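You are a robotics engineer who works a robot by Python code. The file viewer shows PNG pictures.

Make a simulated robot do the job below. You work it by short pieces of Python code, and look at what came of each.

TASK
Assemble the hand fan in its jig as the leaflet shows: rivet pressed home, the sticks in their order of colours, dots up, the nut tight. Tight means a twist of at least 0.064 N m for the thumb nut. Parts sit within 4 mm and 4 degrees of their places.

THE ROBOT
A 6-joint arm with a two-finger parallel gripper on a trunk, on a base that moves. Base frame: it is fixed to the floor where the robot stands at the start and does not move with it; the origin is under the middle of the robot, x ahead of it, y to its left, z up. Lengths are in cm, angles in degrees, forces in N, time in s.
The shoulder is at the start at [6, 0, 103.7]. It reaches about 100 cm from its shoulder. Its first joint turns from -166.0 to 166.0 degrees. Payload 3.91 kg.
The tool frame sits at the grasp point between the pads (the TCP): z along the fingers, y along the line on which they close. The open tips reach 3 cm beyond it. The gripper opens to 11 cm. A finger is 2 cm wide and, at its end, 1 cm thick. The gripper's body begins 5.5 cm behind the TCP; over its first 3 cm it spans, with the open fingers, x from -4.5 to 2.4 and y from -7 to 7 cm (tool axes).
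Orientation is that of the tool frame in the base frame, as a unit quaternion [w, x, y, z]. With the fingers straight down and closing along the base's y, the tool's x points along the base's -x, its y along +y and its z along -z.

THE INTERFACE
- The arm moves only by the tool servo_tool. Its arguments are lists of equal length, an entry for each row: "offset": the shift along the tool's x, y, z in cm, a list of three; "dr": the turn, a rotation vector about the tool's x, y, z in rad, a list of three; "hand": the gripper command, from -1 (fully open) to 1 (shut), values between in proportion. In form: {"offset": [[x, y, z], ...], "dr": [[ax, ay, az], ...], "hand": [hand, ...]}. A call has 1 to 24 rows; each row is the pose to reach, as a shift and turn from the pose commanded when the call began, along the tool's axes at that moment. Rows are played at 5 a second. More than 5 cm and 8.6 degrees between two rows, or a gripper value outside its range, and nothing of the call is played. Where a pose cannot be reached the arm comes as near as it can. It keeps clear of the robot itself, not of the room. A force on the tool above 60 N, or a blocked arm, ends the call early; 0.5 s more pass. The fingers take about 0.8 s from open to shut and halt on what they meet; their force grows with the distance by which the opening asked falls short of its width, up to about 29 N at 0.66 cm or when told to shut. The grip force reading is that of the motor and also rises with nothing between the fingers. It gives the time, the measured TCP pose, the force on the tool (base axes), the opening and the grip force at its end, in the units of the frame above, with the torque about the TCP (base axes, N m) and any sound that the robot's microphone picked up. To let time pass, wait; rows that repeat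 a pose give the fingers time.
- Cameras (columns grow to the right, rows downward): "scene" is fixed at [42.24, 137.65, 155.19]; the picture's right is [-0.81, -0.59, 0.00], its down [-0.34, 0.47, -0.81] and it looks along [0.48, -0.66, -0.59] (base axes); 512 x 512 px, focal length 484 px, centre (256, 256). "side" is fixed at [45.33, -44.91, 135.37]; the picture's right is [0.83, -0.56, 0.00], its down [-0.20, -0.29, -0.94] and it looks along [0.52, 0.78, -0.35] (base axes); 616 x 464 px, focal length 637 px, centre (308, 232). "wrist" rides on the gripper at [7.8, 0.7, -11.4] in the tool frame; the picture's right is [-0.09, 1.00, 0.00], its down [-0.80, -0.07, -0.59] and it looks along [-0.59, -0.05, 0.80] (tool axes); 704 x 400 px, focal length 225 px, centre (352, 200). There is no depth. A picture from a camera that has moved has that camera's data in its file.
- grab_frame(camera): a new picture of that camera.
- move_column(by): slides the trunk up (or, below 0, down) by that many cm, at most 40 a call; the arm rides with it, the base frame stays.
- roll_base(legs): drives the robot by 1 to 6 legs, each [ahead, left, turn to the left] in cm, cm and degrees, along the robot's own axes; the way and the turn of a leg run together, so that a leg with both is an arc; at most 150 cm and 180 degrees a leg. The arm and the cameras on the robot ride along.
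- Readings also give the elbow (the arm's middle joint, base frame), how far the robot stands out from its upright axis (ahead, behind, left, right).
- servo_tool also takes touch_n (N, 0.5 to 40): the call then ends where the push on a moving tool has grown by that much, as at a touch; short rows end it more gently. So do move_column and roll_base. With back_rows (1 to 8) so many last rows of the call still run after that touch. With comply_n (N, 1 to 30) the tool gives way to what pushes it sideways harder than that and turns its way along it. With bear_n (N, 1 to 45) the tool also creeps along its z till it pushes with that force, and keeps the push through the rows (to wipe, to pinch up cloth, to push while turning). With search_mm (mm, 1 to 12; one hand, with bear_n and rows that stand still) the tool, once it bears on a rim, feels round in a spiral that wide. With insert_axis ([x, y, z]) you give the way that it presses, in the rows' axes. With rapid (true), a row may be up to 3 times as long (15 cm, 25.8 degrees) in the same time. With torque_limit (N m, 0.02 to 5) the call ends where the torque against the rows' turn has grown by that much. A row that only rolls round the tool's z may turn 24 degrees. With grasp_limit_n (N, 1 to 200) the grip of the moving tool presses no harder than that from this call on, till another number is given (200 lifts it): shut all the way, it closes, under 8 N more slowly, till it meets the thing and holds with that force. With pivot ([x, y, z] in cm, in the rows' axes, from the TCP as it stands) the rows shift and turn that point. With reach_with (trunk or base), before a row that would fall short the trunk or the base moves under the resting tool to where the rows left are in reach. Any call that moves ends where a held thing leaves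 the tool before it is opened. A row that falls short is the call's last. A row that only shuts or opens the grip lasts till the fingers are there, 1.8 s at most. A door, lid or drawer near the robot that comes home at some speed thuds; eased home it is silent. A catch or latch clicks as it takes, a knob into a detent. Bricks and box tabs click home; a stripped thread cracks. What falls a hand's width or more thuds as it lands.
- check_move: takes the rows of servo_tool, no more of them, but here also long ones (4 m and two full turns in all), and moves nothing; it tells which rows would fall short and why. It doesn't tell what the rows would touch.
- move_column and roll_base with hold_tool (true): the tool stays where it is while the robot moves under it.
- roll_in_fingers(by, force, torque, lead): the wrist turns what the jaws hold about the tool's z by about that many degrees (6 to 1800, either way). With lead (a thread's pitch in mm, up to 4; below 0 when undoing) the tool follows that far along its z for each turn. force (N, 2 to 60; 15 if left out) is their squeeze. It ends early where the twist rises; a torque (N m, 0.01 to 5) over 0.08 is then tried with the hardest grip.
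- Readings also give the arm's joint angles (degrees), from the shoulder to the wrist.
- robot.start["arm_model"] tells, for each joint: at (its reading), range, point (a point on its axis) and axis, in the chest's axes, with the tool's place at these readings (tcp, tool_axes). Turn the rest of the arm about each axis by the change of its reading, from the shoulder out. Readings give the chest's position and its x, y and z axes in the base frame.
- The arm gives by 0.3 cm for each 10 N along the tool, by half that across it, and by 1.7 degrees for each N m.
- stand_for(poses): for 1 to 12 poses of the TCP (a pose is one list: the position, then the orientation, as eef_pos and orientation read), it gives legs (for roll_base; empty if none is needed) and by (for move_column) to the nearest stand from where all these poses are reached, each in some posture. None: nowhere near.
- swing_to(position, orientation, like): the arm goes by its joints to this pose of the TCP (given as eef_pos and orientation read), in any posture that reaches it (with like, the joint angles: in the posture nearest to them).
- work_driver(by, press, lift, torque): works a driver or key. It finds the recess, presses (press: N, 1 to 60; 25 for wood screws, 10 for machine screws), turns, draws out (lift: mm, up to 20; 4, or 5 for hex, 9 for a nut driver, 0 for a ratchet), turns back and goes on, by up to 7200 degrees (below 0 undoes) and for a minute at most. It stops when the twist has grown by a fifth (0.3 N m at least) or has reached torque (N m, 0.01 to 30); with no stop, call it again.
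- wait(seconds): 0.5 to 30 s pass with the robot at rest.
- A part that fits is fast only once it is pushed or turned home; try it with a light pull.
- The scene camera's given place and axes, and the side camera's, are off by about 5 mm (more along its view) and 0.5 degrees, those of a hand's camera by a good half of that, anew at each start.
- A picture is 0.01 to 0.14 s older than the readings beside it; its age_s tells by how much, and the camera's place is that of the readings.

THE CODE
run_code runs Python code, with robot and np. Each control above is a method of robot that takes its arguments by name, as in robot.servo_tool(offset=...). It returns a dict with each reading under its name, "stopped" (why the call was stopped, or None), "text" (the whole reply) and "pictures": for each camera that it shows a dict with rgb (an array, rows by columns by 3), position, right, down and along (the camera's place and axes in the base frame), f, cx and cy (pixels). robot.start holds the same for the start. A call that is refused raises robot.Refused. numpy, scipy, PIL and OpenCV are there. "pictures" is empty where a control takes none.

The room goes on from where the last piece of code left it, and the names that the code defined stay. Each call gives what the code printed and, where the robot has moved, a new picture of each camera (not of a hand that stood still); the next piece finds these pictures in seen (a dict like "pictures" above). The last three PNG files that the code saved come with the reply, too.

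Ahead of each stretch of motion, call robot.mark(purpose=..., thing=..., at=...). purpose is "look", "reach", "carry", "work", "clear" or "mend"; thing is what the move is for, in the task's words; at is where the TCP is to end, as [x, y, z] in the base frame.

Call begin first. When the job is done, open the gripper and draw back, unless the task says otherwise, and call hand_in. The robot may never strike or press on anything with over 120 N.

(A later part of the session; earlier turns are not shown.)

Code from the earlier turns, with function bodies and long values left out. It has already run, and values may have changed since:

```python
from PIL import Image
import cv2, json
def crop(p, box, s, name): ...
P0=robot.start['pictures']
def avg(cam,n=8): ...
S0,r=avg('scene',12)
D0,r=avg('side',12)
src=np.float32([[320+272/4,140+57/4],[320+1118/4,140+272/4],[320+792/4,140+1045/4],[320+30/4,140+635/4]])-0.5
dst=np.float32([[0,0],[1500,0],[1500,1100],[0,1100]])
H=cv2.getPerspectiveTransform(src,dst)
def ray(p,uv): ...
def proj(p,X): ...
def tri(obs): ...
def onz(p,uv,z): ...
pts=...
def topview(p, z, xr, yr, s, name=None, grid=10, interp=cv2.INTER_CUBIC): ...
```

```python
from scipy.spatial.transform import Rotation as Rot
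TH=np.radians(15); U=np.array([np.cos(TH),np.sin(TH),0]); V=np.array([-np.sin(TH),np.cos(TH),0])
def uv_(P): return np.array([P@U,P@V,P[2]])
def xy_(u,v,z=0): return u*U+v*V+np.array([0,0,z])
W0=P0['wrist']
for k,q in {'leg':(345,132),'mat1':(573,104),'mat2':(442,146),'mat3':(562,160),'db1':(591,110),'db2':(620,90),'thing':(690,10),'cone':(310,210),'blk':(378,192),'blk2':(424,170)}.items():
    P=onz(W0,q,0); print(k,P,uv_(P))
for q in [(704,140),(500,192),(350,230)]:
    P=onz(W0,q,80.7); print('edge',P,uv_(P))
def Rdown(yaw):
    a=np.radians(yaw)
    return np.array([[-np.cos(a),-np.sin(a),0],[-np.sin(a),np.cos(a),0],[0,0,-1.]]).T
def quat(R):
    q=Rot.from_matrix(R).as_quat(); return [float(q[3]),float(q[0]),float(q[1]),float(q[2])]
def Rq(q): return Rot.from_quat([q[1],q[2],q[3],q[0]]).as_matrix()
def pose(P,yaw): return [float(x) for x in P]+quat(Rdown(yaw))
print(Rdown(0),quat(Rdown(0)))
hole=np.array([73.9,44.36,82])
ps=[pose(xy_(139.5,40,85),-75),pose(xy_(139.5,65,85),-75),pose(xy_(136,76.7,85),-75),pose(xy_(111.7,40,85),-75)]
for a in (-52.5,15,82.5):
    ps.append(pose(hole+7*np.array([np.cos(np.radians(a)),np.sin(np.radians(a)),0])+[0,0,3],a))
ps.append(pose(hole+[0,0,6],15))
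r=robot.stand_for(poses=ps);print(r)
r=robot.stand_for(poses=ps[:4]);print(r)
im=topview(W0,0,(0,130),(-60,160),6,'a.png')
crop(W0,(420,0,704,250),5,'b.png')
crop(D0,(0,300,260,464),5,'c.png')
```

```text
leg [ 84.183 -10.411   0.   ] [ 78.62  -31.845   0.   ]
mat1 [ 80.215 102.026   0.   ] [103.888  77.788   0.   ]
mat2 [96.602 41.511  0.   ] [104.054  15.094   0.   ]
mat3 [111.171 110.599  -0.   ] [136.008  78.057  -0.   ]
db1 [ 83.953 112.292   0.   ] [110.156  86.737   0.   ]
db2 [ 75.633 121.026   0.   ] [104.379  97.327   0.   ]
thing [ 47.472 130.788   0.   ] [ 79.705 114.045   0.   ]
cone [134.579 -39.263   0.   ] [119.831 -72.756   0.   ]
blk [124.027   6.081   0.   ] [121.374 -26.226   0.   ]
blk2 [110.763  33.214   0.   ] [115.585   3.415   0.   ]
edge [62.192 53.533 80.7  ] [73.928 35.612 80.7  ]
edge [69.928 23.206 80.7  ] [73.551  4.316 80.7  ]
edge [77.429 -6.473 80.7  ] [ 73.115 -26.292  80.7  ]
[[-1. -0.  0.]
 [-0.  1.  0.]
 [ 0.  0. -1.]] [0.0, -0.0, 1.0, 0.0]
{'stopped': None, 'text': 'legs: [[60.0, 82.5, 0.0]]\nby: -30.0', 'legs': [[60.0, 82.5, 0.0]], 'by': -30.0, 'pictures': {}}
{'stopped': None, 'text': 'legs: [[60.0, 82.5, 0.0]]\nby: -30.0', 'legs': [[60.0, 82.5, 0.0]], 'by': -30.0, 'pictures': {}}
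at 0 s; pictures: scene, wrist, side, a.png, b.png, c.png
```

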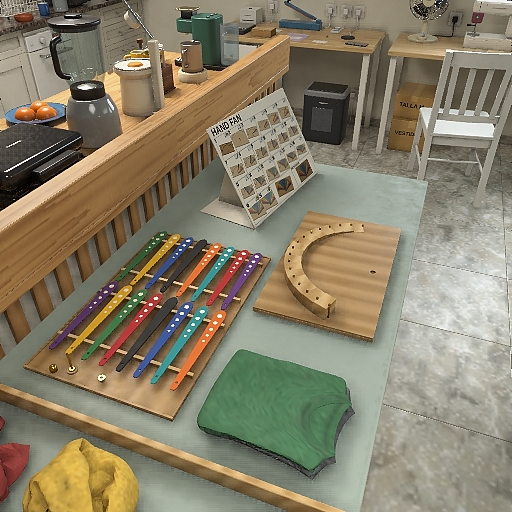

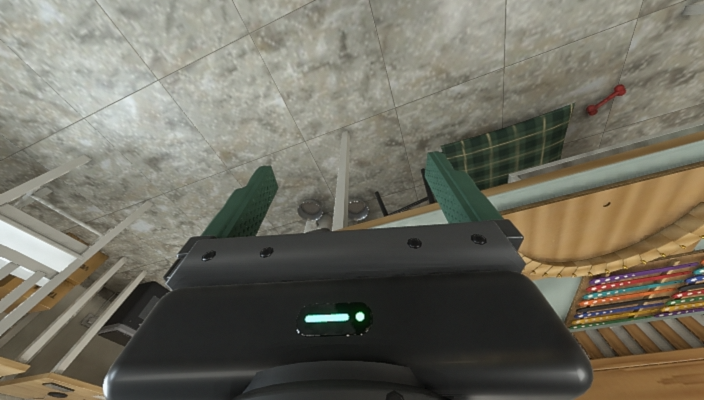

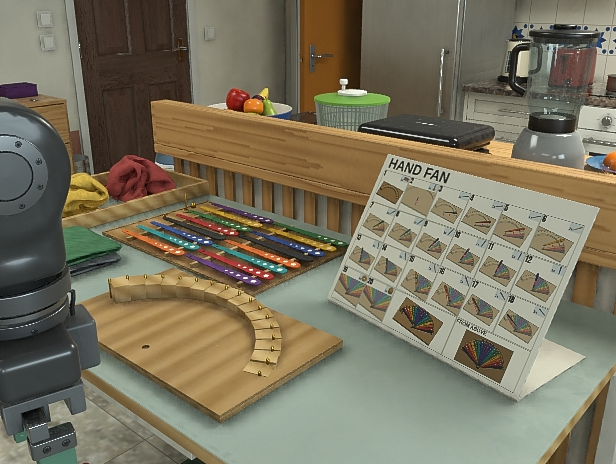

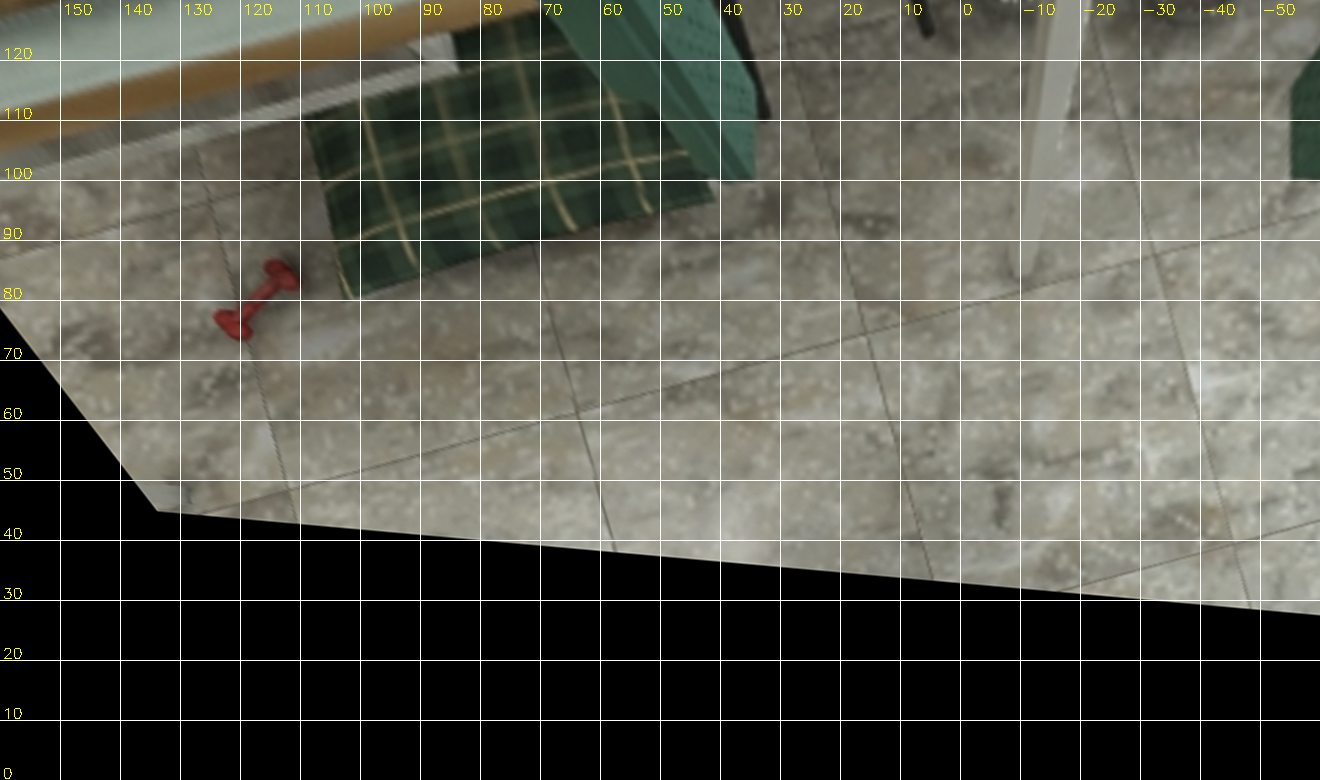

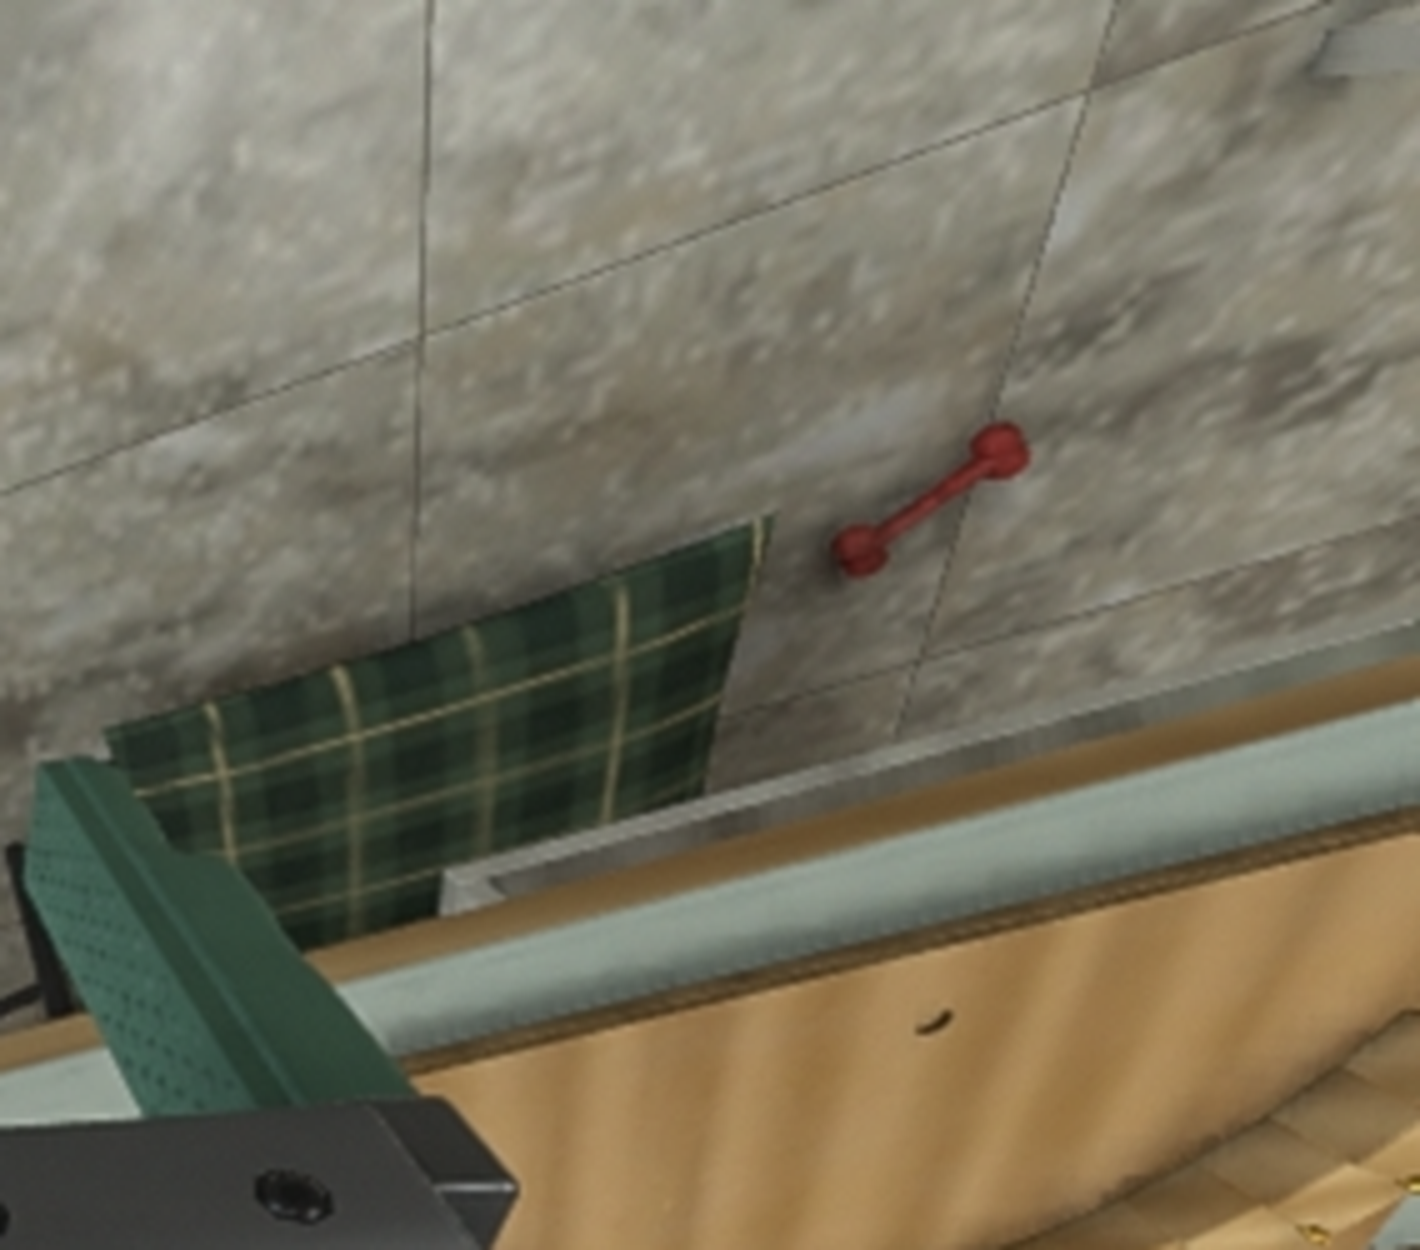

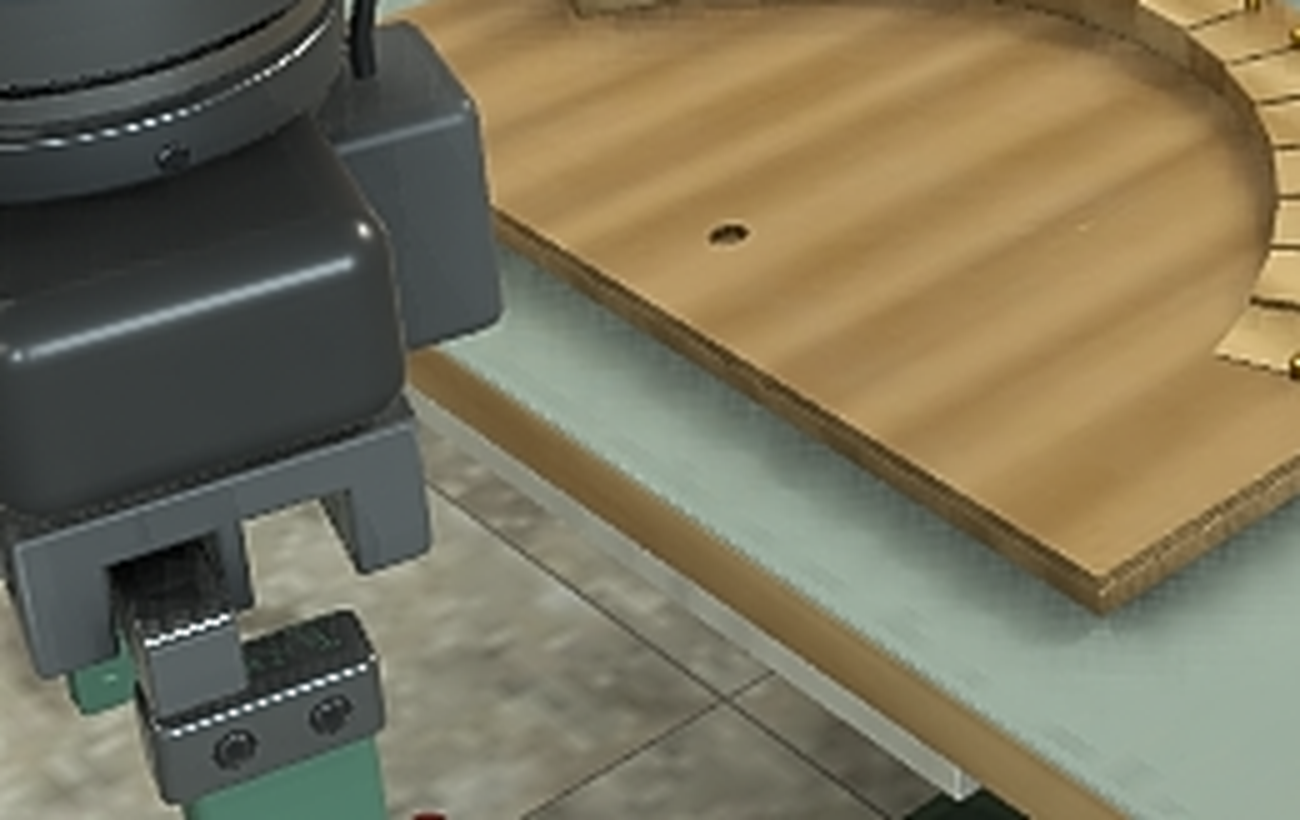

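```python
st=robot.start
Pc=np.array(st['eef_pos']);Rc=Rq(st['orientation'])
def rel(P,R,Pc,Rc):
    return (Rc.T@(np.array(P)-Pc)).tolist(), Rot.from_matrix(Rc.T@R).as_rotvec().tolist()
for x in (70,76,80,82,84,86,88):
    o,d=rel([x,0,85],Rdown(-90),Pc,Rc)
    print(x,robot.check_move(offset=[o],dr=[d],hand=[-1])['text'])
for x in (25,30,35,40):
    o,d=rel([x,-25,88],Rdown(0),Pc,Rc)
    print(x,robot.check_move(offset=[o],dr=[d],hand=[-1])['text'])
for p in ps: print(np.round(p[:3],1),robot.stand_for(poses=[p])['text'].replace('\n',' '))
```

```text
70 every row is in reach
76 every row is in reach
80 every row is in reach
82 every row is in reach
84 every row is in reach
86 would fall short: row 1 (row 1: joint 3 at its end (1 is at the shoulder); short by 1.1 cm and 2.0 degrees; no clear posture reaches the last pose from here; it does with the base 10.0 cm ahead and 0.0 to the left; it does with the tool turned by [21.0, -21.0, 0.0] degrees about the base axes; with reach_with the robot looks for a place from which the rows are in reach)
88 would fall short: row 1 (row 1: joint 3 at its end (1 is at the shoulder); short by 3.4 cm and 7.0 degrees; no clear posture reaches the last pose from here; it does with the base 10.0 cm ahead and 0.0 to the left; it does with the tool turned by [0.0, -30.0, 0.0] degrees about the base axes; with reach_with the robot looks for a place from which the rows are in reach)
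25 every row is in reach
30 every row is in reach
35 every row is in reach
40 every row is in reach
[124.4  74.7  85. ] legs: [[67.5, 52.5, 0.0]] by: -30.0
[117.9  98.9  85. ] legs: [[60.0, 82.5, 0.0]] by: -30.0
[111.5 109.3  85. ] legs: [[60.0, 82.5, 0.0]] by: -30.0
[97.5 67.5 85. ] legs: [[37.5, 37.5, 0.0]] by: 0.0
[78.2 38.8 85. ] legs: [[15.0, 15.0, 0.0]] by: 0.0
[80.7 46.2 85. ] legs: [[22.5, 15.0, 0.0]] by: 0.0
[74.8 51.3 85. ] legs: [[15.0, 22.5, 0.0]] by: 0.0
[73.9 44.4 88. ] legs: [[15.0, 15.0, 0.0]] by: 0.0
at 0 s; pictures: scene, wrist, side
```

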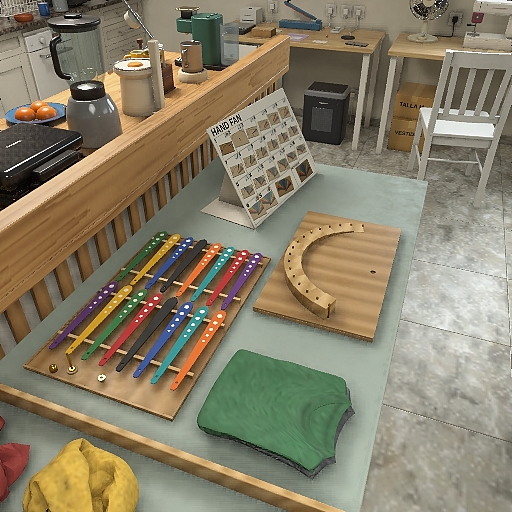

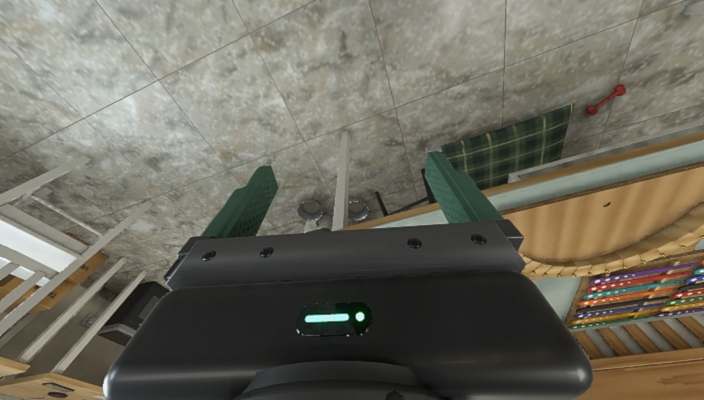

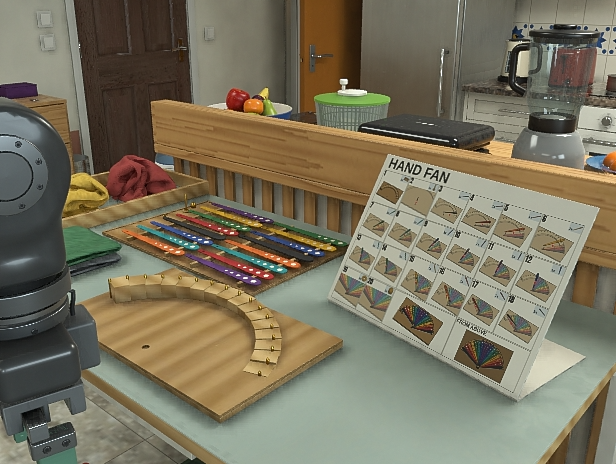

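```python
topview(S0,0,(-40,130),(-60,160),5,'a.png');
print(onz(S0,(512,512),0),onz(S0,(512,256),0))
for z in (40,60,80,100): print(z,uv_(onz(S0,(512,512),z)),uv_(onz(S0,(512,400),z)),uv_(onz(S0,(512,256),z)),uv_(onz(S0,(512,100),z)))
# railing
for k,(a,b) in {'railTopRightEnd':((279,35),None)}.items(): pass
for z in (105,108,110,112,115):
    print(z,[uv_(onz(S0,q,z)).round(1) for q in [(0,215),(279,35),(0,228),(290,37)]],[uv_(onz(D0,q,z)).round(1) for q in [(152,101),(400,144),(616,180)]])
```

```text
[21.652 28.139  0.   ] [  54.743 -118.514    0.   ]
40 [40.629 47.467 40.   ] [39.25  12.915 40.   ] [ 36.18  -64.034  40.   ] [  27.701 -276.544   40.   ]
60 [46.844 60.413 60.   ] [45.705 31.86  60.   ] [ 43.168 -31.729  60.   ] [  36.161 -207.342   60.   ]
80 [53.06  73.358 80.   ] [52.16  50.805 80.   ] [50.156  0.576 80.   ] [  44.621 -138.139   80.   ]
100 [ 59.275  86.304 100.   ] [ 58.615  69.749 100.   ] [ 57.144  32.881 100.   ] [ 53.082 -68.937 100.   ]
105 [array([154.2,  62.4, 105. ]), array([ 155.8, -116.4,  105. ]), array([150.6,  66.1, 105. ]), array([ 149.5, -114.1,  105. ])] [array([146.5, 107.1, 105. ]), array([146.6,  18.7, 105. ]), array([147.6, -25.1, 105. ])]
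108 [array([149.6,  65.9, 108. ]), array([ 151. , -102.2,  108. ]), array([146.1,  69.5, 108. ]), array([ 145.1, -100. ,  108. ])] [array([135.2,  91.1, 108. ]), array([135.3,  11.4, 108. ]), array([136.2, -28.1, 108. ])]
110 [array([146.5,  68.3, 110. ]), array([147.9, -92.7, 110. ]), array([143.2,  71.7, 110. ]), array([142.2, -90.6, 110. ])] [array([127.7,  80.4, 110. ]), array([127.8,   6.6, 110. ]), array([128.6, -30. , 110. ])]
112 [array([143.4,  70.7, 112. ]), array([144.7, -83.2, 112. ]), array([140.2,  73.9, 112. ]), array([139.3, -81.2, 112. ])] [array([120.2,  69.7, 112. ]), array([120.2,   1.7, 112. ]), array([121., -32., 112.])]
115 [array([138.7,  74.3, 115. ]), array([140. , -68.9, 115. ]), array([135.8,  77.3, 115. ]), array([134.9, -67.1, 115. ])] [array([108.9,  53.7, 115. ]), array([108.9,  -5.6, 115. ]), array([109.6, -35. , 115. ])]
at 0 s; pictures: a.png
```

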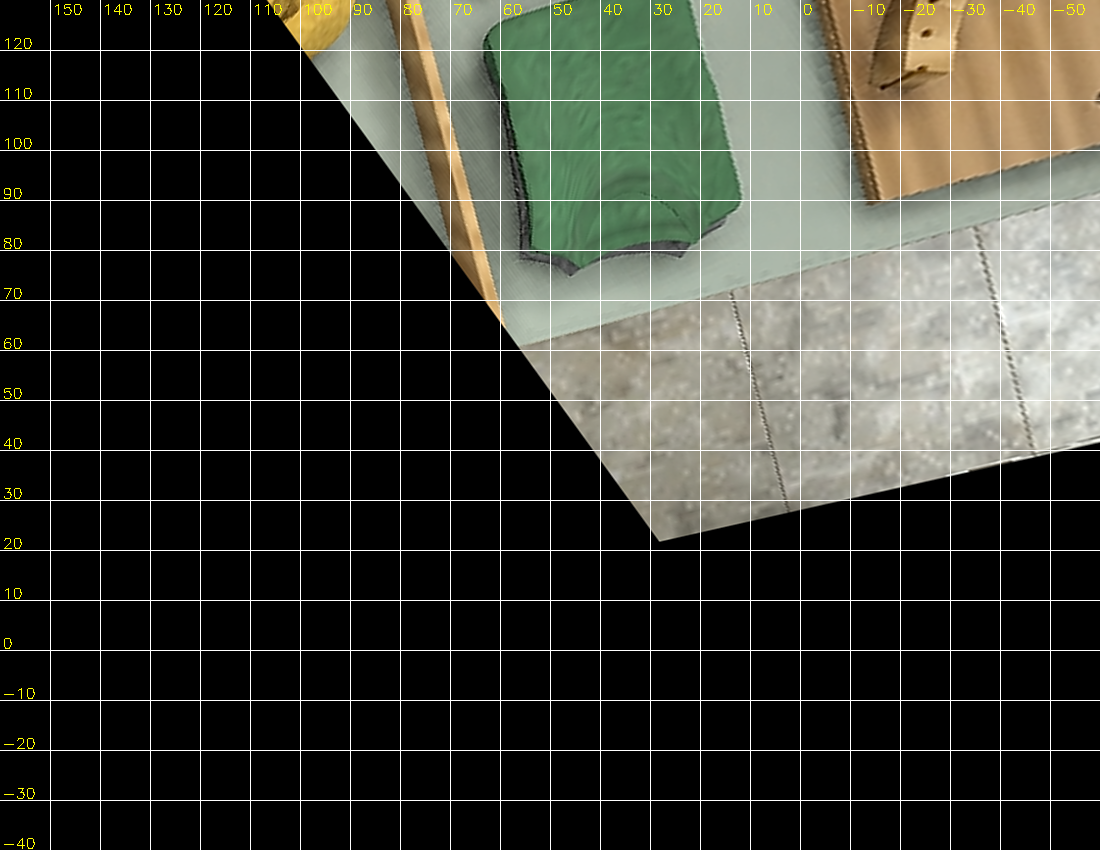

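```python
def leg_to(r,u,v,h=15):
    x,y,hd=r['robot x, y, heading']; T=xy_(u,v); d=T[:2]-[x,y]; dh=h-hd
    a=np.radians(hd+dh/2); s=np.sinc(np.radians(dh)/2/np.pi)
    return [float((d[0]*np.cos(a)+d[1]*np.sin(a))/s),float((-d[0]*np.sin(a)+d[1]*np.cos(a))/s),float(dh)]
lg=leg_to(st,44,52);print(lg)
robot.mark(purpose='reach',thing='rivet',at=[79,71,105.3])
r=robot.roll_base(legs=[lg]);print(r['text'])
x,y,h=r['robot x, y, heading'];print(uv_(np.array([x,y,0])))
```

```text
[36.88376814327161, 57.42704921483037, 15.1]
time_s: 3.9
eef_pos: [78.67, 71.43, 105.27]
orientation: [-0.002, -0.133, 0.991, 0.0]
force: [0.3, 0.5, -0.4]
ft_torque: [0.02, -0.02, -0.01]
opening: 10.99
grip_force: 0.1
joint angles: [-3.6, 24.7, 0.0, 89.1, 0.0, 66.2, 3.6]
elbow: [47.41, 68.0, 145.01]
trunk travel left (down, up): [-45.2, 8.8]
robot x, y, heading: [28.82, 61.52, 15.2]
stands out: [55.2, 28.0, 28.0, 28.0]
chest position: [28.87, 61.74, 103.73]
chest axes: [[0.9647, 0.2634, -0.0009], [-0.2634, 0.9647, 0.0001], [0.0008, 0.0001, 1.0]]
[43.761 51.965  0.   ]
at 4 s; pictures: scene, wrist, side
```

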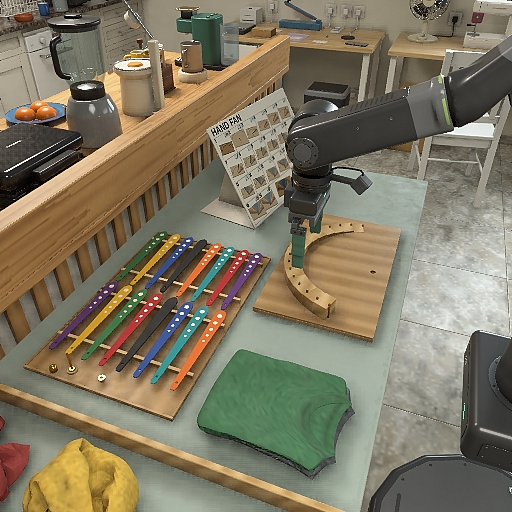

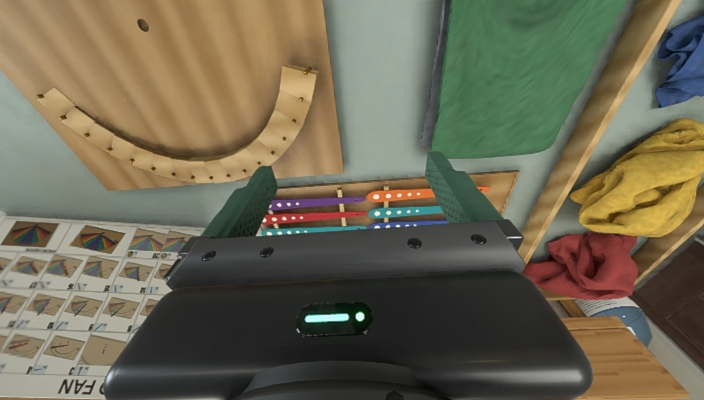

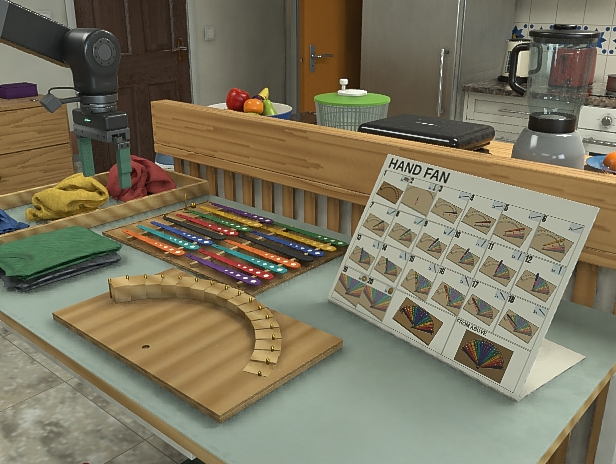

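```python
LOG=[]
def snap(tag,r,cams=('wrist','scene','side'),n=4):
    d={'tag':tag,'r':{k:v for k,v in r.items() if k!='pictures'}}
    for c in cams: d[c]=avg(c,n)[0]
    LOG.append(d);return d
s1=snap('s1',r,n=6)
print({k:v for k,v in s1['wrist'].items() if k!='rgb'})
crop(s1['scene'],(350,300,512,512),6,'a.png')
crop(s1['wrist'],(0,200,220,400),6,'b.png')
for z in (60,65,70,72,75,78,80,85):
    print(z,[uv_(onz(S0,q,z)).round(1) for q in [(474,331),(466,425),(463,350),(460,447)]])
for z in (20,25,30,35):
    print(z,[uv_(onz(S0,q,z)).round(1) for q in [(371,505),(400,466),(440,456),(480,465)]])
```

```text
{'position': array([ 70.98,  70.29, 116.48]), 'right': array([-0.177,  0.984, -0.001]), 'down': array([0.793, 0.143, 0.593]), 'along': array([ 0.583,  0.104, -0.805]), 'f': 225.3, 'cx': 352.0, 'cy': 200.0, 'age_s': 0.083}
60 [array([54.5, 10.5, 60. ]), array([55.7, 43. , 60. ]), array([57.1, 19.1, 60. ]), array([56.8, 49.3, 60. ])]
65 [array([55.7, 16.4, 65. ]), array([56.8, 47.2, 65. ]), array([58.1, 24.5, 65. ]), array([57.8, 53.1, 65. ])]
70 [array([56.8, 22.2, 70. ]), array([57.9, 51.3, 70. ]), array([59.2, 29.9, 70. ]), array([58.9, 57. , 70. ])]
72 [array([57.3, 24.6, 72. ]), array([58.3, 53. , 72. ]), array([59.6, 32.1, 72. ]), array([59.3, 58.5, 72. ])]
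75 [array([58. , 28.1, 75. ]), array([59. , 55.5, 75. ]), array([60.2, 35.3, 75. ]), array([59.9, 60.8, 75. ])]
78 [array([58.7, 31.6, 78. ]), array([59.6, 58. , 78. ]), array([60.8, 38.6, 78. ]), array([60.5, 63.1, 78. ])]
80 [array([59.1, 34. , 80. ]), array([60.1, 59.6, 80. ]), array([61.2, 40.7, 80. ]), array([60.9, 64.6, 80. ])]
85 [array([60.3, 39.8, 85. ]), array([61.2, 63.8, 85. ]), array([62.2, 46.1, 85. ]), array([61.9, 68.4, 85. ])]
20 [array([71. , 46.5, 20. ]), array([65. , 31.8, 20. ]), array([54.1, 24.1, 20. ]), array([42.7, 22.9, 20. ])]
25 [array([71.2, 49.3, 25. ]), array([65.4, 35.1, 25. ]), array([54.9, 27.7, 25. ]), array([44. , 26.6, 25. ])]
30 [array([71.4, 52. , 30. ]), array([65.8, 38.4, 30. ]), array([55.7, 31.4, 30. ]), array([45.2, 30.2, 30. ])]
35 [array([71.6, 54.8, 35. ]), array([66.3, 41.8, 35. ]), array([56.6, 35. , 35. ]), array([46.5, 33.9, 35. ])]
at 4 s; pictures: a.png, b.png
```

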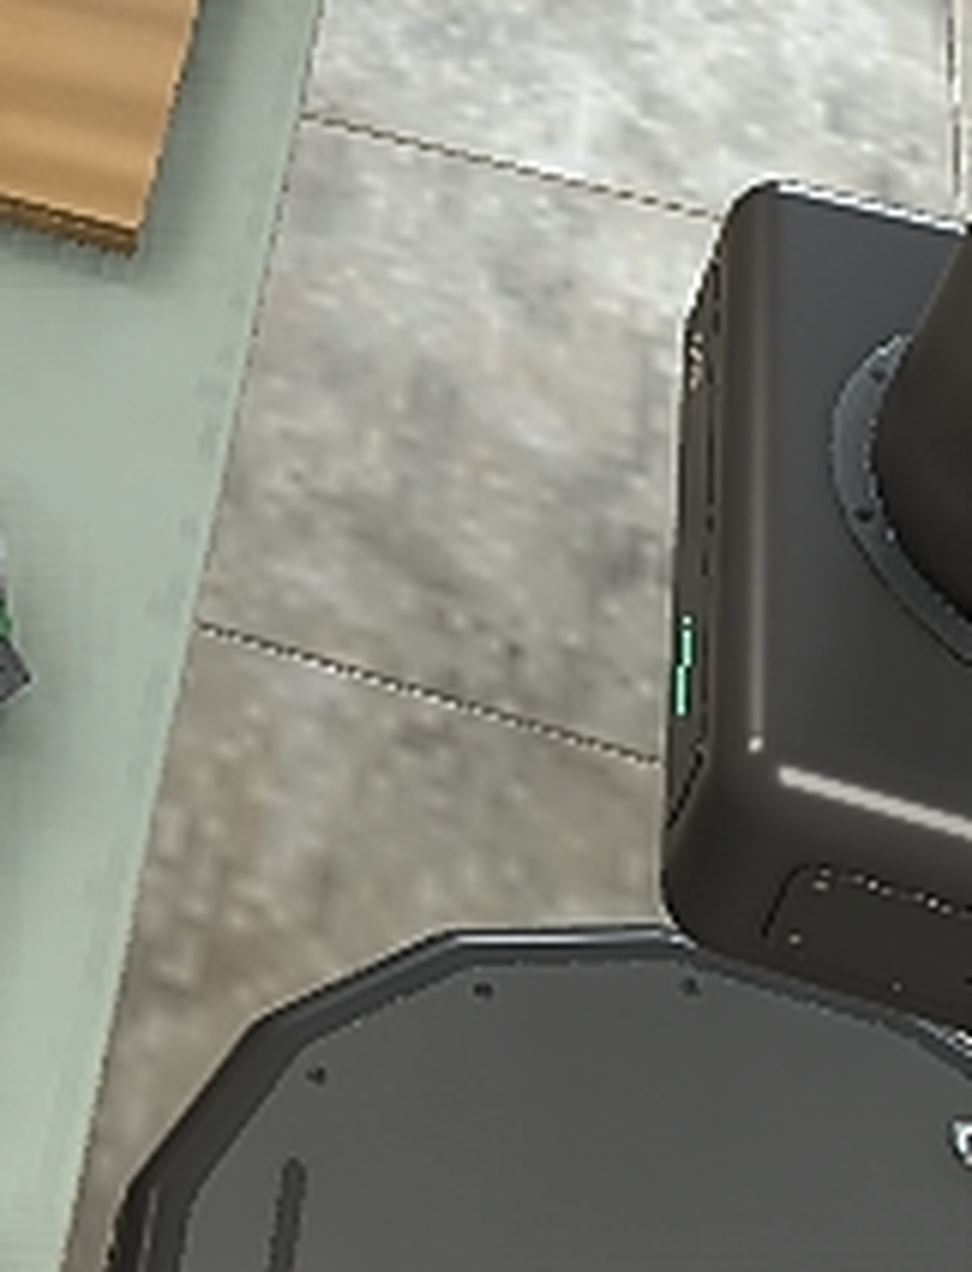

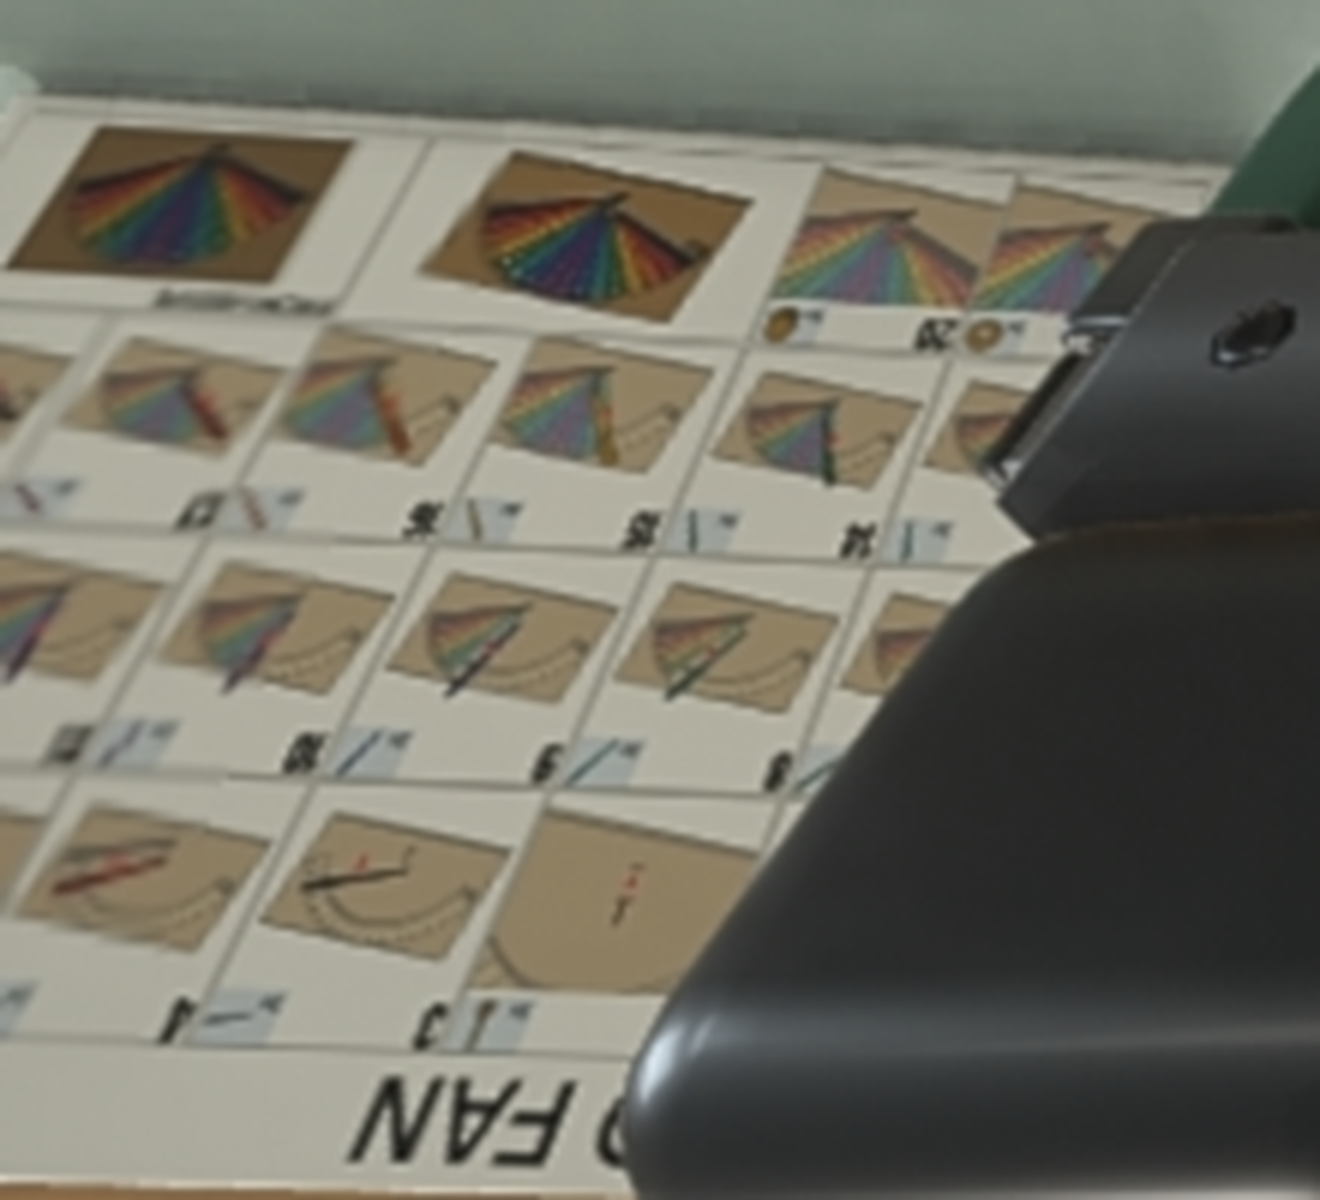

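```python
def onplane(p,uv,n,c):
    o,d=ray(p,uv);return o+d*(c-o@n)/(d@n)
for vv in (62,63,64,65):
    print(vv,[uv_(onplane(S0,q,V,vv)).round(1) for q in [(465,456.7),(488,464),(510,471),(480,429),(510,437.5)]])
print([uv_(onz(S0,q,85.7)).round(1) for q in [(478,330),(508,337),(470,337),(466,425),(488.7,372)]])
print('table edge',[uv_(onz(S0,q,80.7)).round(2) for q in [(350+322/6,300),(350+195/6,300+625/6),(350+62/6,512),(427,182)]])
w=s1['wrist']
print(uv_(onz(w,(143,25),82)),uv_(hole))
for q in [(107,190),(343,174)]: print(uv_(onz(w,q,82)))
print(uv_(np.array([101.91,28.659,82])),uv_(np.array([90.351,71.851,82])))
print('cloth',[uv_(onz(S0,q,z)).round(1) for q,z in [((354,413),81),((335,456),81),((313,478),81),((348,385),85)]])
print(tri([(S0,np.array([240.,349.])),(D0,np.array([121.,244.]))]))
crop(w,(20,0,360,210),4.5,'a.png')
```

```text
62 [array([58.8, 62. , 74.3]), array([54.9, 62. , 74.3]), array([51.3, 62. , 74.3]), array([58.5, 62. , 82.9]), array([53.8, 62. , 83. ])]
63 [array([59.1, 63. , 75.7]), array([55.3, 63. , 75.7]), array([51.7, 63. , 75.6]), array([58.8, 63. , 84.1]), array([54.1, 63. , 84.2])]
64 [array([59.4, 64. , 77. ]), array([55.6, 64. , 77. ]), array([52.1, 64. , 77. ]), array([59.1, 64. , 85.3]), array([54.5, 64. , 85.4])]
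65 [array([59.7, 65. , 78.4]), array([56. , 65. , 78.3]), array([52.6, 65. , 78.3]), array([59.4, 65. , 86.5]), array([54.9, 65. , 86.6])]
[array([59.7, 40. , 85.7]), array([54.1, 40. , 85.7]), array([61.2, 42.7, 85.7]), array([61.3, 64.4, 85.7]), array([57.7, 51. , 85.7])]
table edge [array([74.78, 29.81, 80.7 ]), array([74.76, 61.02, 80.7 ]), array([74.77, 82.03, 80.7 ]), array([ 75.04, -33.97,  80.7 ])]
[83.727 24.39  82.   ] [82.863 23.722 82.   ]
[105.976   2.611  82.   ]
[106.262  46.278  82.   ]
[105.855   1.306  82.   ] [105.869  46.018  82.   ]
cloth [array([79.3, 65. , 81. ]), array([80.5, 74.5, 81. ]), array([82.9, 79.6, 81. ]), array([81.3, 62.6, 85. ])]
(array([83.727, 85.457, 84.126]), [array([0.9, 1.1]), array([ 1. , -0.8])])
at 4 s; pictures: a.png
```

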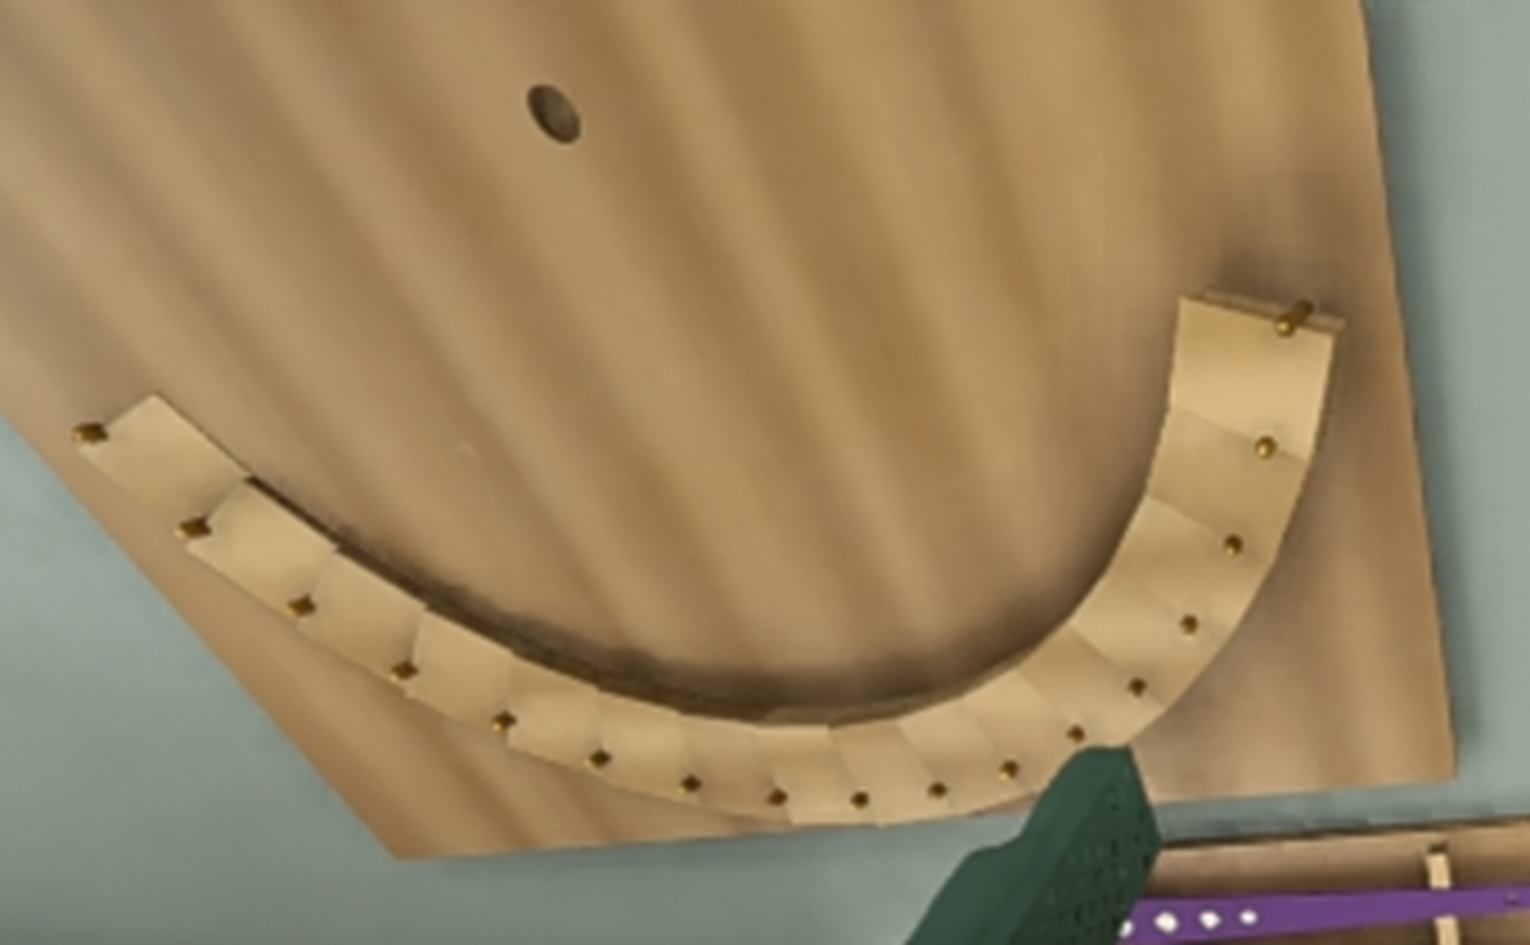

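```python
from scipy.spatial.transform import Slerp
import time
last=r
def upd(r):
    global last
    last=r;return r
def curP(): return np.array(last['eef_pos'],float)
def curR(): return Rq(last['orientation'])
def yaw_of(R): return float(np.degrees(np.arctan2(-R[1,0],-R[0,0])))
def brief(r=None):
    r=r or last
    R=Rq(r['orientation'])
    print('t',r['time_s'],'P',r['eef_pos'],'uv',uv_(np.array(r['eef_pos']))[:2].round(2),'yaw %.2f'%yaw_of(R),'tilt',np.degrees(R[:2,2]).round(2),'F',r['force'],'T',r['ft_torque'],'open',r['opening'],'gf',r['grip_force'],'trunk',r['trunk travel left (down, up)'],'stop',r['stopped'])
    extra=[l for l in r['text'].split('\n') if not l.startswith(('time_s','eef_pos','orientation','force:','ft_torque','opening','grip_force','joint angles','elbow','trunk travel','robot x','stands out','chest'))]
    if extra: print('   ',extra)
def hand_of(o): return float(np.clip(1-2*o/11.0,-1,1))
HAND=-1.0
def send(Ps,Rs,hands,check=False,**kw):
    global HAND
    P,R=curP(),curR()
    off=[(R.T@(np.asarray(p)-P)).tolist() for p in Ps]
    dr=[Rot.from_matrix(R.T@q).as_rotvec().tolist() for q in Rs]
    hands=[float(h) for h in hands]
    if check: return robot.check_move(offset=off,dr=dr,hand=hands)['text']
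    r=robot.servo_tool(offset=off,dr=dr,hand=hands,**kw); HAND=hands[-1]
    return upd(r)
def chaikin(W,n=4):
    W=np.array(W,float)
    for i in range(n):
        if len(W)<3: break
        Q=[W[0]]
        for j in range(len(W)-1):
            a,b=W[j],W[j+1]
            if j>0: Q.append(.75*a+.25*b)
            if j<len(W)-2: Q.append(.25*a+.75*b)
        Q.append(W[-1]);W=np.array(Q)
    return W
def plan(way,vmax=4.5,wmax=8.0,ramp=2.0,nmin=3):
    """way: list of [x,y,z,yaw] after the present pose; corners are rounded"""
    W=chaikin([list(curP())+[yaw_of(curR())]]+[list(w) for w in way])
    d=np.diff(W,axis=0); c=np.maximum(np.linalg.norm(d[:,:3],axis=1)/vmax,np.abs(d[:,3])/wmax)+1e-9
    s=np.r_[0,np.cumsum(c)];L=s[-1]
    n=max(nmin,int(np.ceil(L+ramp)))
    if n>24: n=24
    ra=min(n/2,max(0.01,min(n-L,max(ramp,0.01)))) if n-L>0 else None
    assert ra is not None,'too long'
    t=np.arange(1,n+1);v=1/(n-ra)
    f=np.where(t<ra,v*t**2/(2*ra),np.where(t>n-ra,1-v*(n-t)**2/(2*ra),v*(t-ra/2)))
    return np.stack([np.interp(f*L,s,W[:,k]) for k in range(4)],1)
def go(way,hand=None,check=False,hand_from=0,hold=0,vmax=4.5,wmax=8.0,ramp=2.0,nmin=3,**kw):
    X=plan(way,vmax,wmax,ramp,nmin)
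    if hold: X=np.r_[X,np.repeat(X[-1:],hold,0)]
    h=HAND if hand is None else hand
    hs=[HAND if i<hand_from else h for i in range(len(X))]
    return send(X[:,:3],[Rdown(y) for y in X[:,3]],hs,check=check,**kw)
def wp(u,v,z,yaw): return list(xy_(u,v,z))+[yaw]
robot.mark(purpose='reach',thing='rivet',at=xy_(112,70,104).tolist())
upd(robot.move_column(by=8.5));brief()
way=[wp(113,70,104,30)]
print(go(way,check=True))
go(way,hand=hand_of(3.0));brief();print(last['joint angles'],last['chest position'])
s2=snap('s2',last)
```

```text
t 5.5 P [78.61, 71.47, 113.62] uv [94.43 48.69] yaw 15.29 tilt [-0.23 -0.03] F [0.1, -0.6, 0.4] T [0.0, 0.02, 0.01] open 10.99 gf 0.1 trunk [-53.7, 0.3] stop None
every row is in reach
t 8.4 P [91.14, 96.99, 104.08] uv [113.14  70.1 ] yaw 29.80 tilt [ 0.39 -0.13] F [0.0, -0.2, -0.5] T [0.02, -0.03, 0.0] open 3.05 gf 0.0 trunk [-53.7, 0.3] stop None
    ["joints allow a turn about the tool's z of: [160.0, -170.0]"]
[-21.1, 55.3, 0.0, 53.1, -0.2, 71.3, 6.6] [28.88, 62.0, 112.14]
at 8 s; pictures: scene, wrist, side
```

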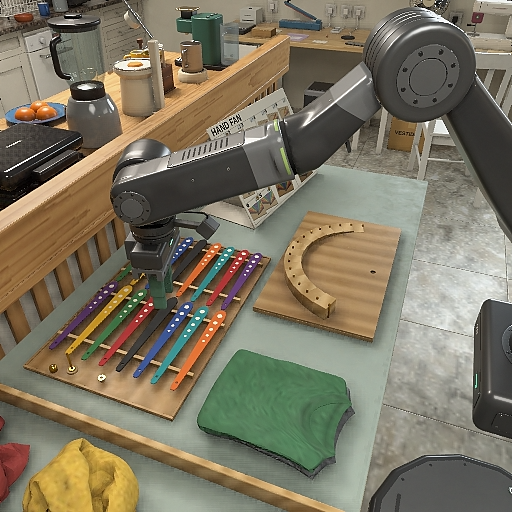

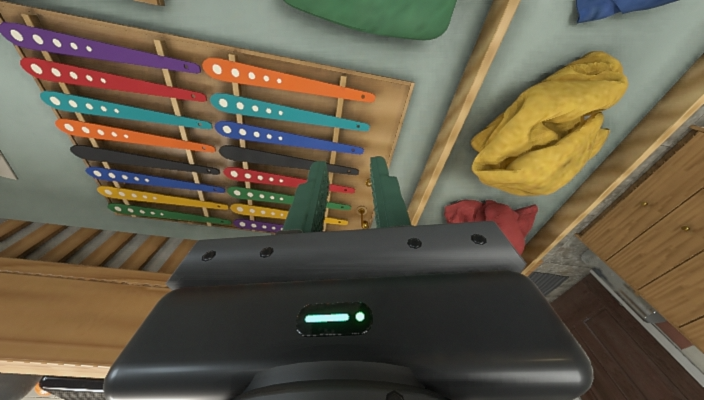

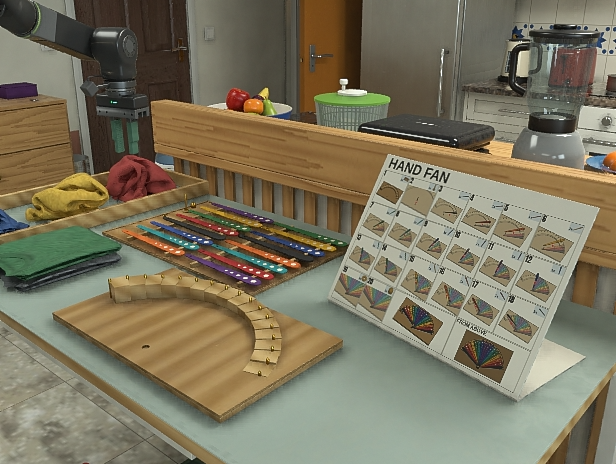

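```python
crop(s2['scene'],(400,280,512,512),5,'a.png')
crop(s2['wrist'],(0,0,430,250),3.6,'b.png')
print([uv_(onplane(S0,q,V,64.2)).round(1) for q in [(480,429),(510,438)]])
print(s2['wrist']['position'],s2['wrist']['right'],s2['wrist']['down'],s2['wrist']['along'])
for s in (s1,s2):
    R=Rq(s['r']['orientation']);w=s['wrist'];print(R.T@(w['position']-s['r']['eef_pos']),R.T@w['right'],R.T@w['down'],R.T@w['along'])
R=Rq(st['orientation']);w=W0;print(R.T@(w['position']-st['eef_pos']),R.T@w['right'],R.T@w['down'],R.T@w['along'])
a=robot.grab_frame(camera='wrist');print(a.keys(),a['pictures']['wrist']['position'],a['pictures']['wrist']['along'])
```

```text
[array([59.1, 64.2, 85.5]), array([54.6, 64.2, 85.5])]
[ 83.91  93.61 115.29] [-0.42   0.907 -0.003] [0.727 0.339 0.597] [ 0.543  0.249 -0.802]
[  7.763   0.934 -11.179] [-0.089  0.996  0.001] [-0.8   -0.071 -0.596] [-0.593 -0.054  0.803]
[  7.9     0.599 -11.251] [-0.086  0.996 -0.002] [-0.802 -0.071 -0.593] [-0.591 -0.05   0.805]
[  7.69   0.94 -11.14] [-0.089  0.996  0.001] [-0.801 -0.071 -0.595] [-0.592 -0.054  0.804]
dict_keys(['stopped', 'text', 'taken', 'pictures']) [ 83.91  93.61 115.29] [ 0.543  0.249 -0.802]
at 8 s; pictures: a.png, b.png
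```

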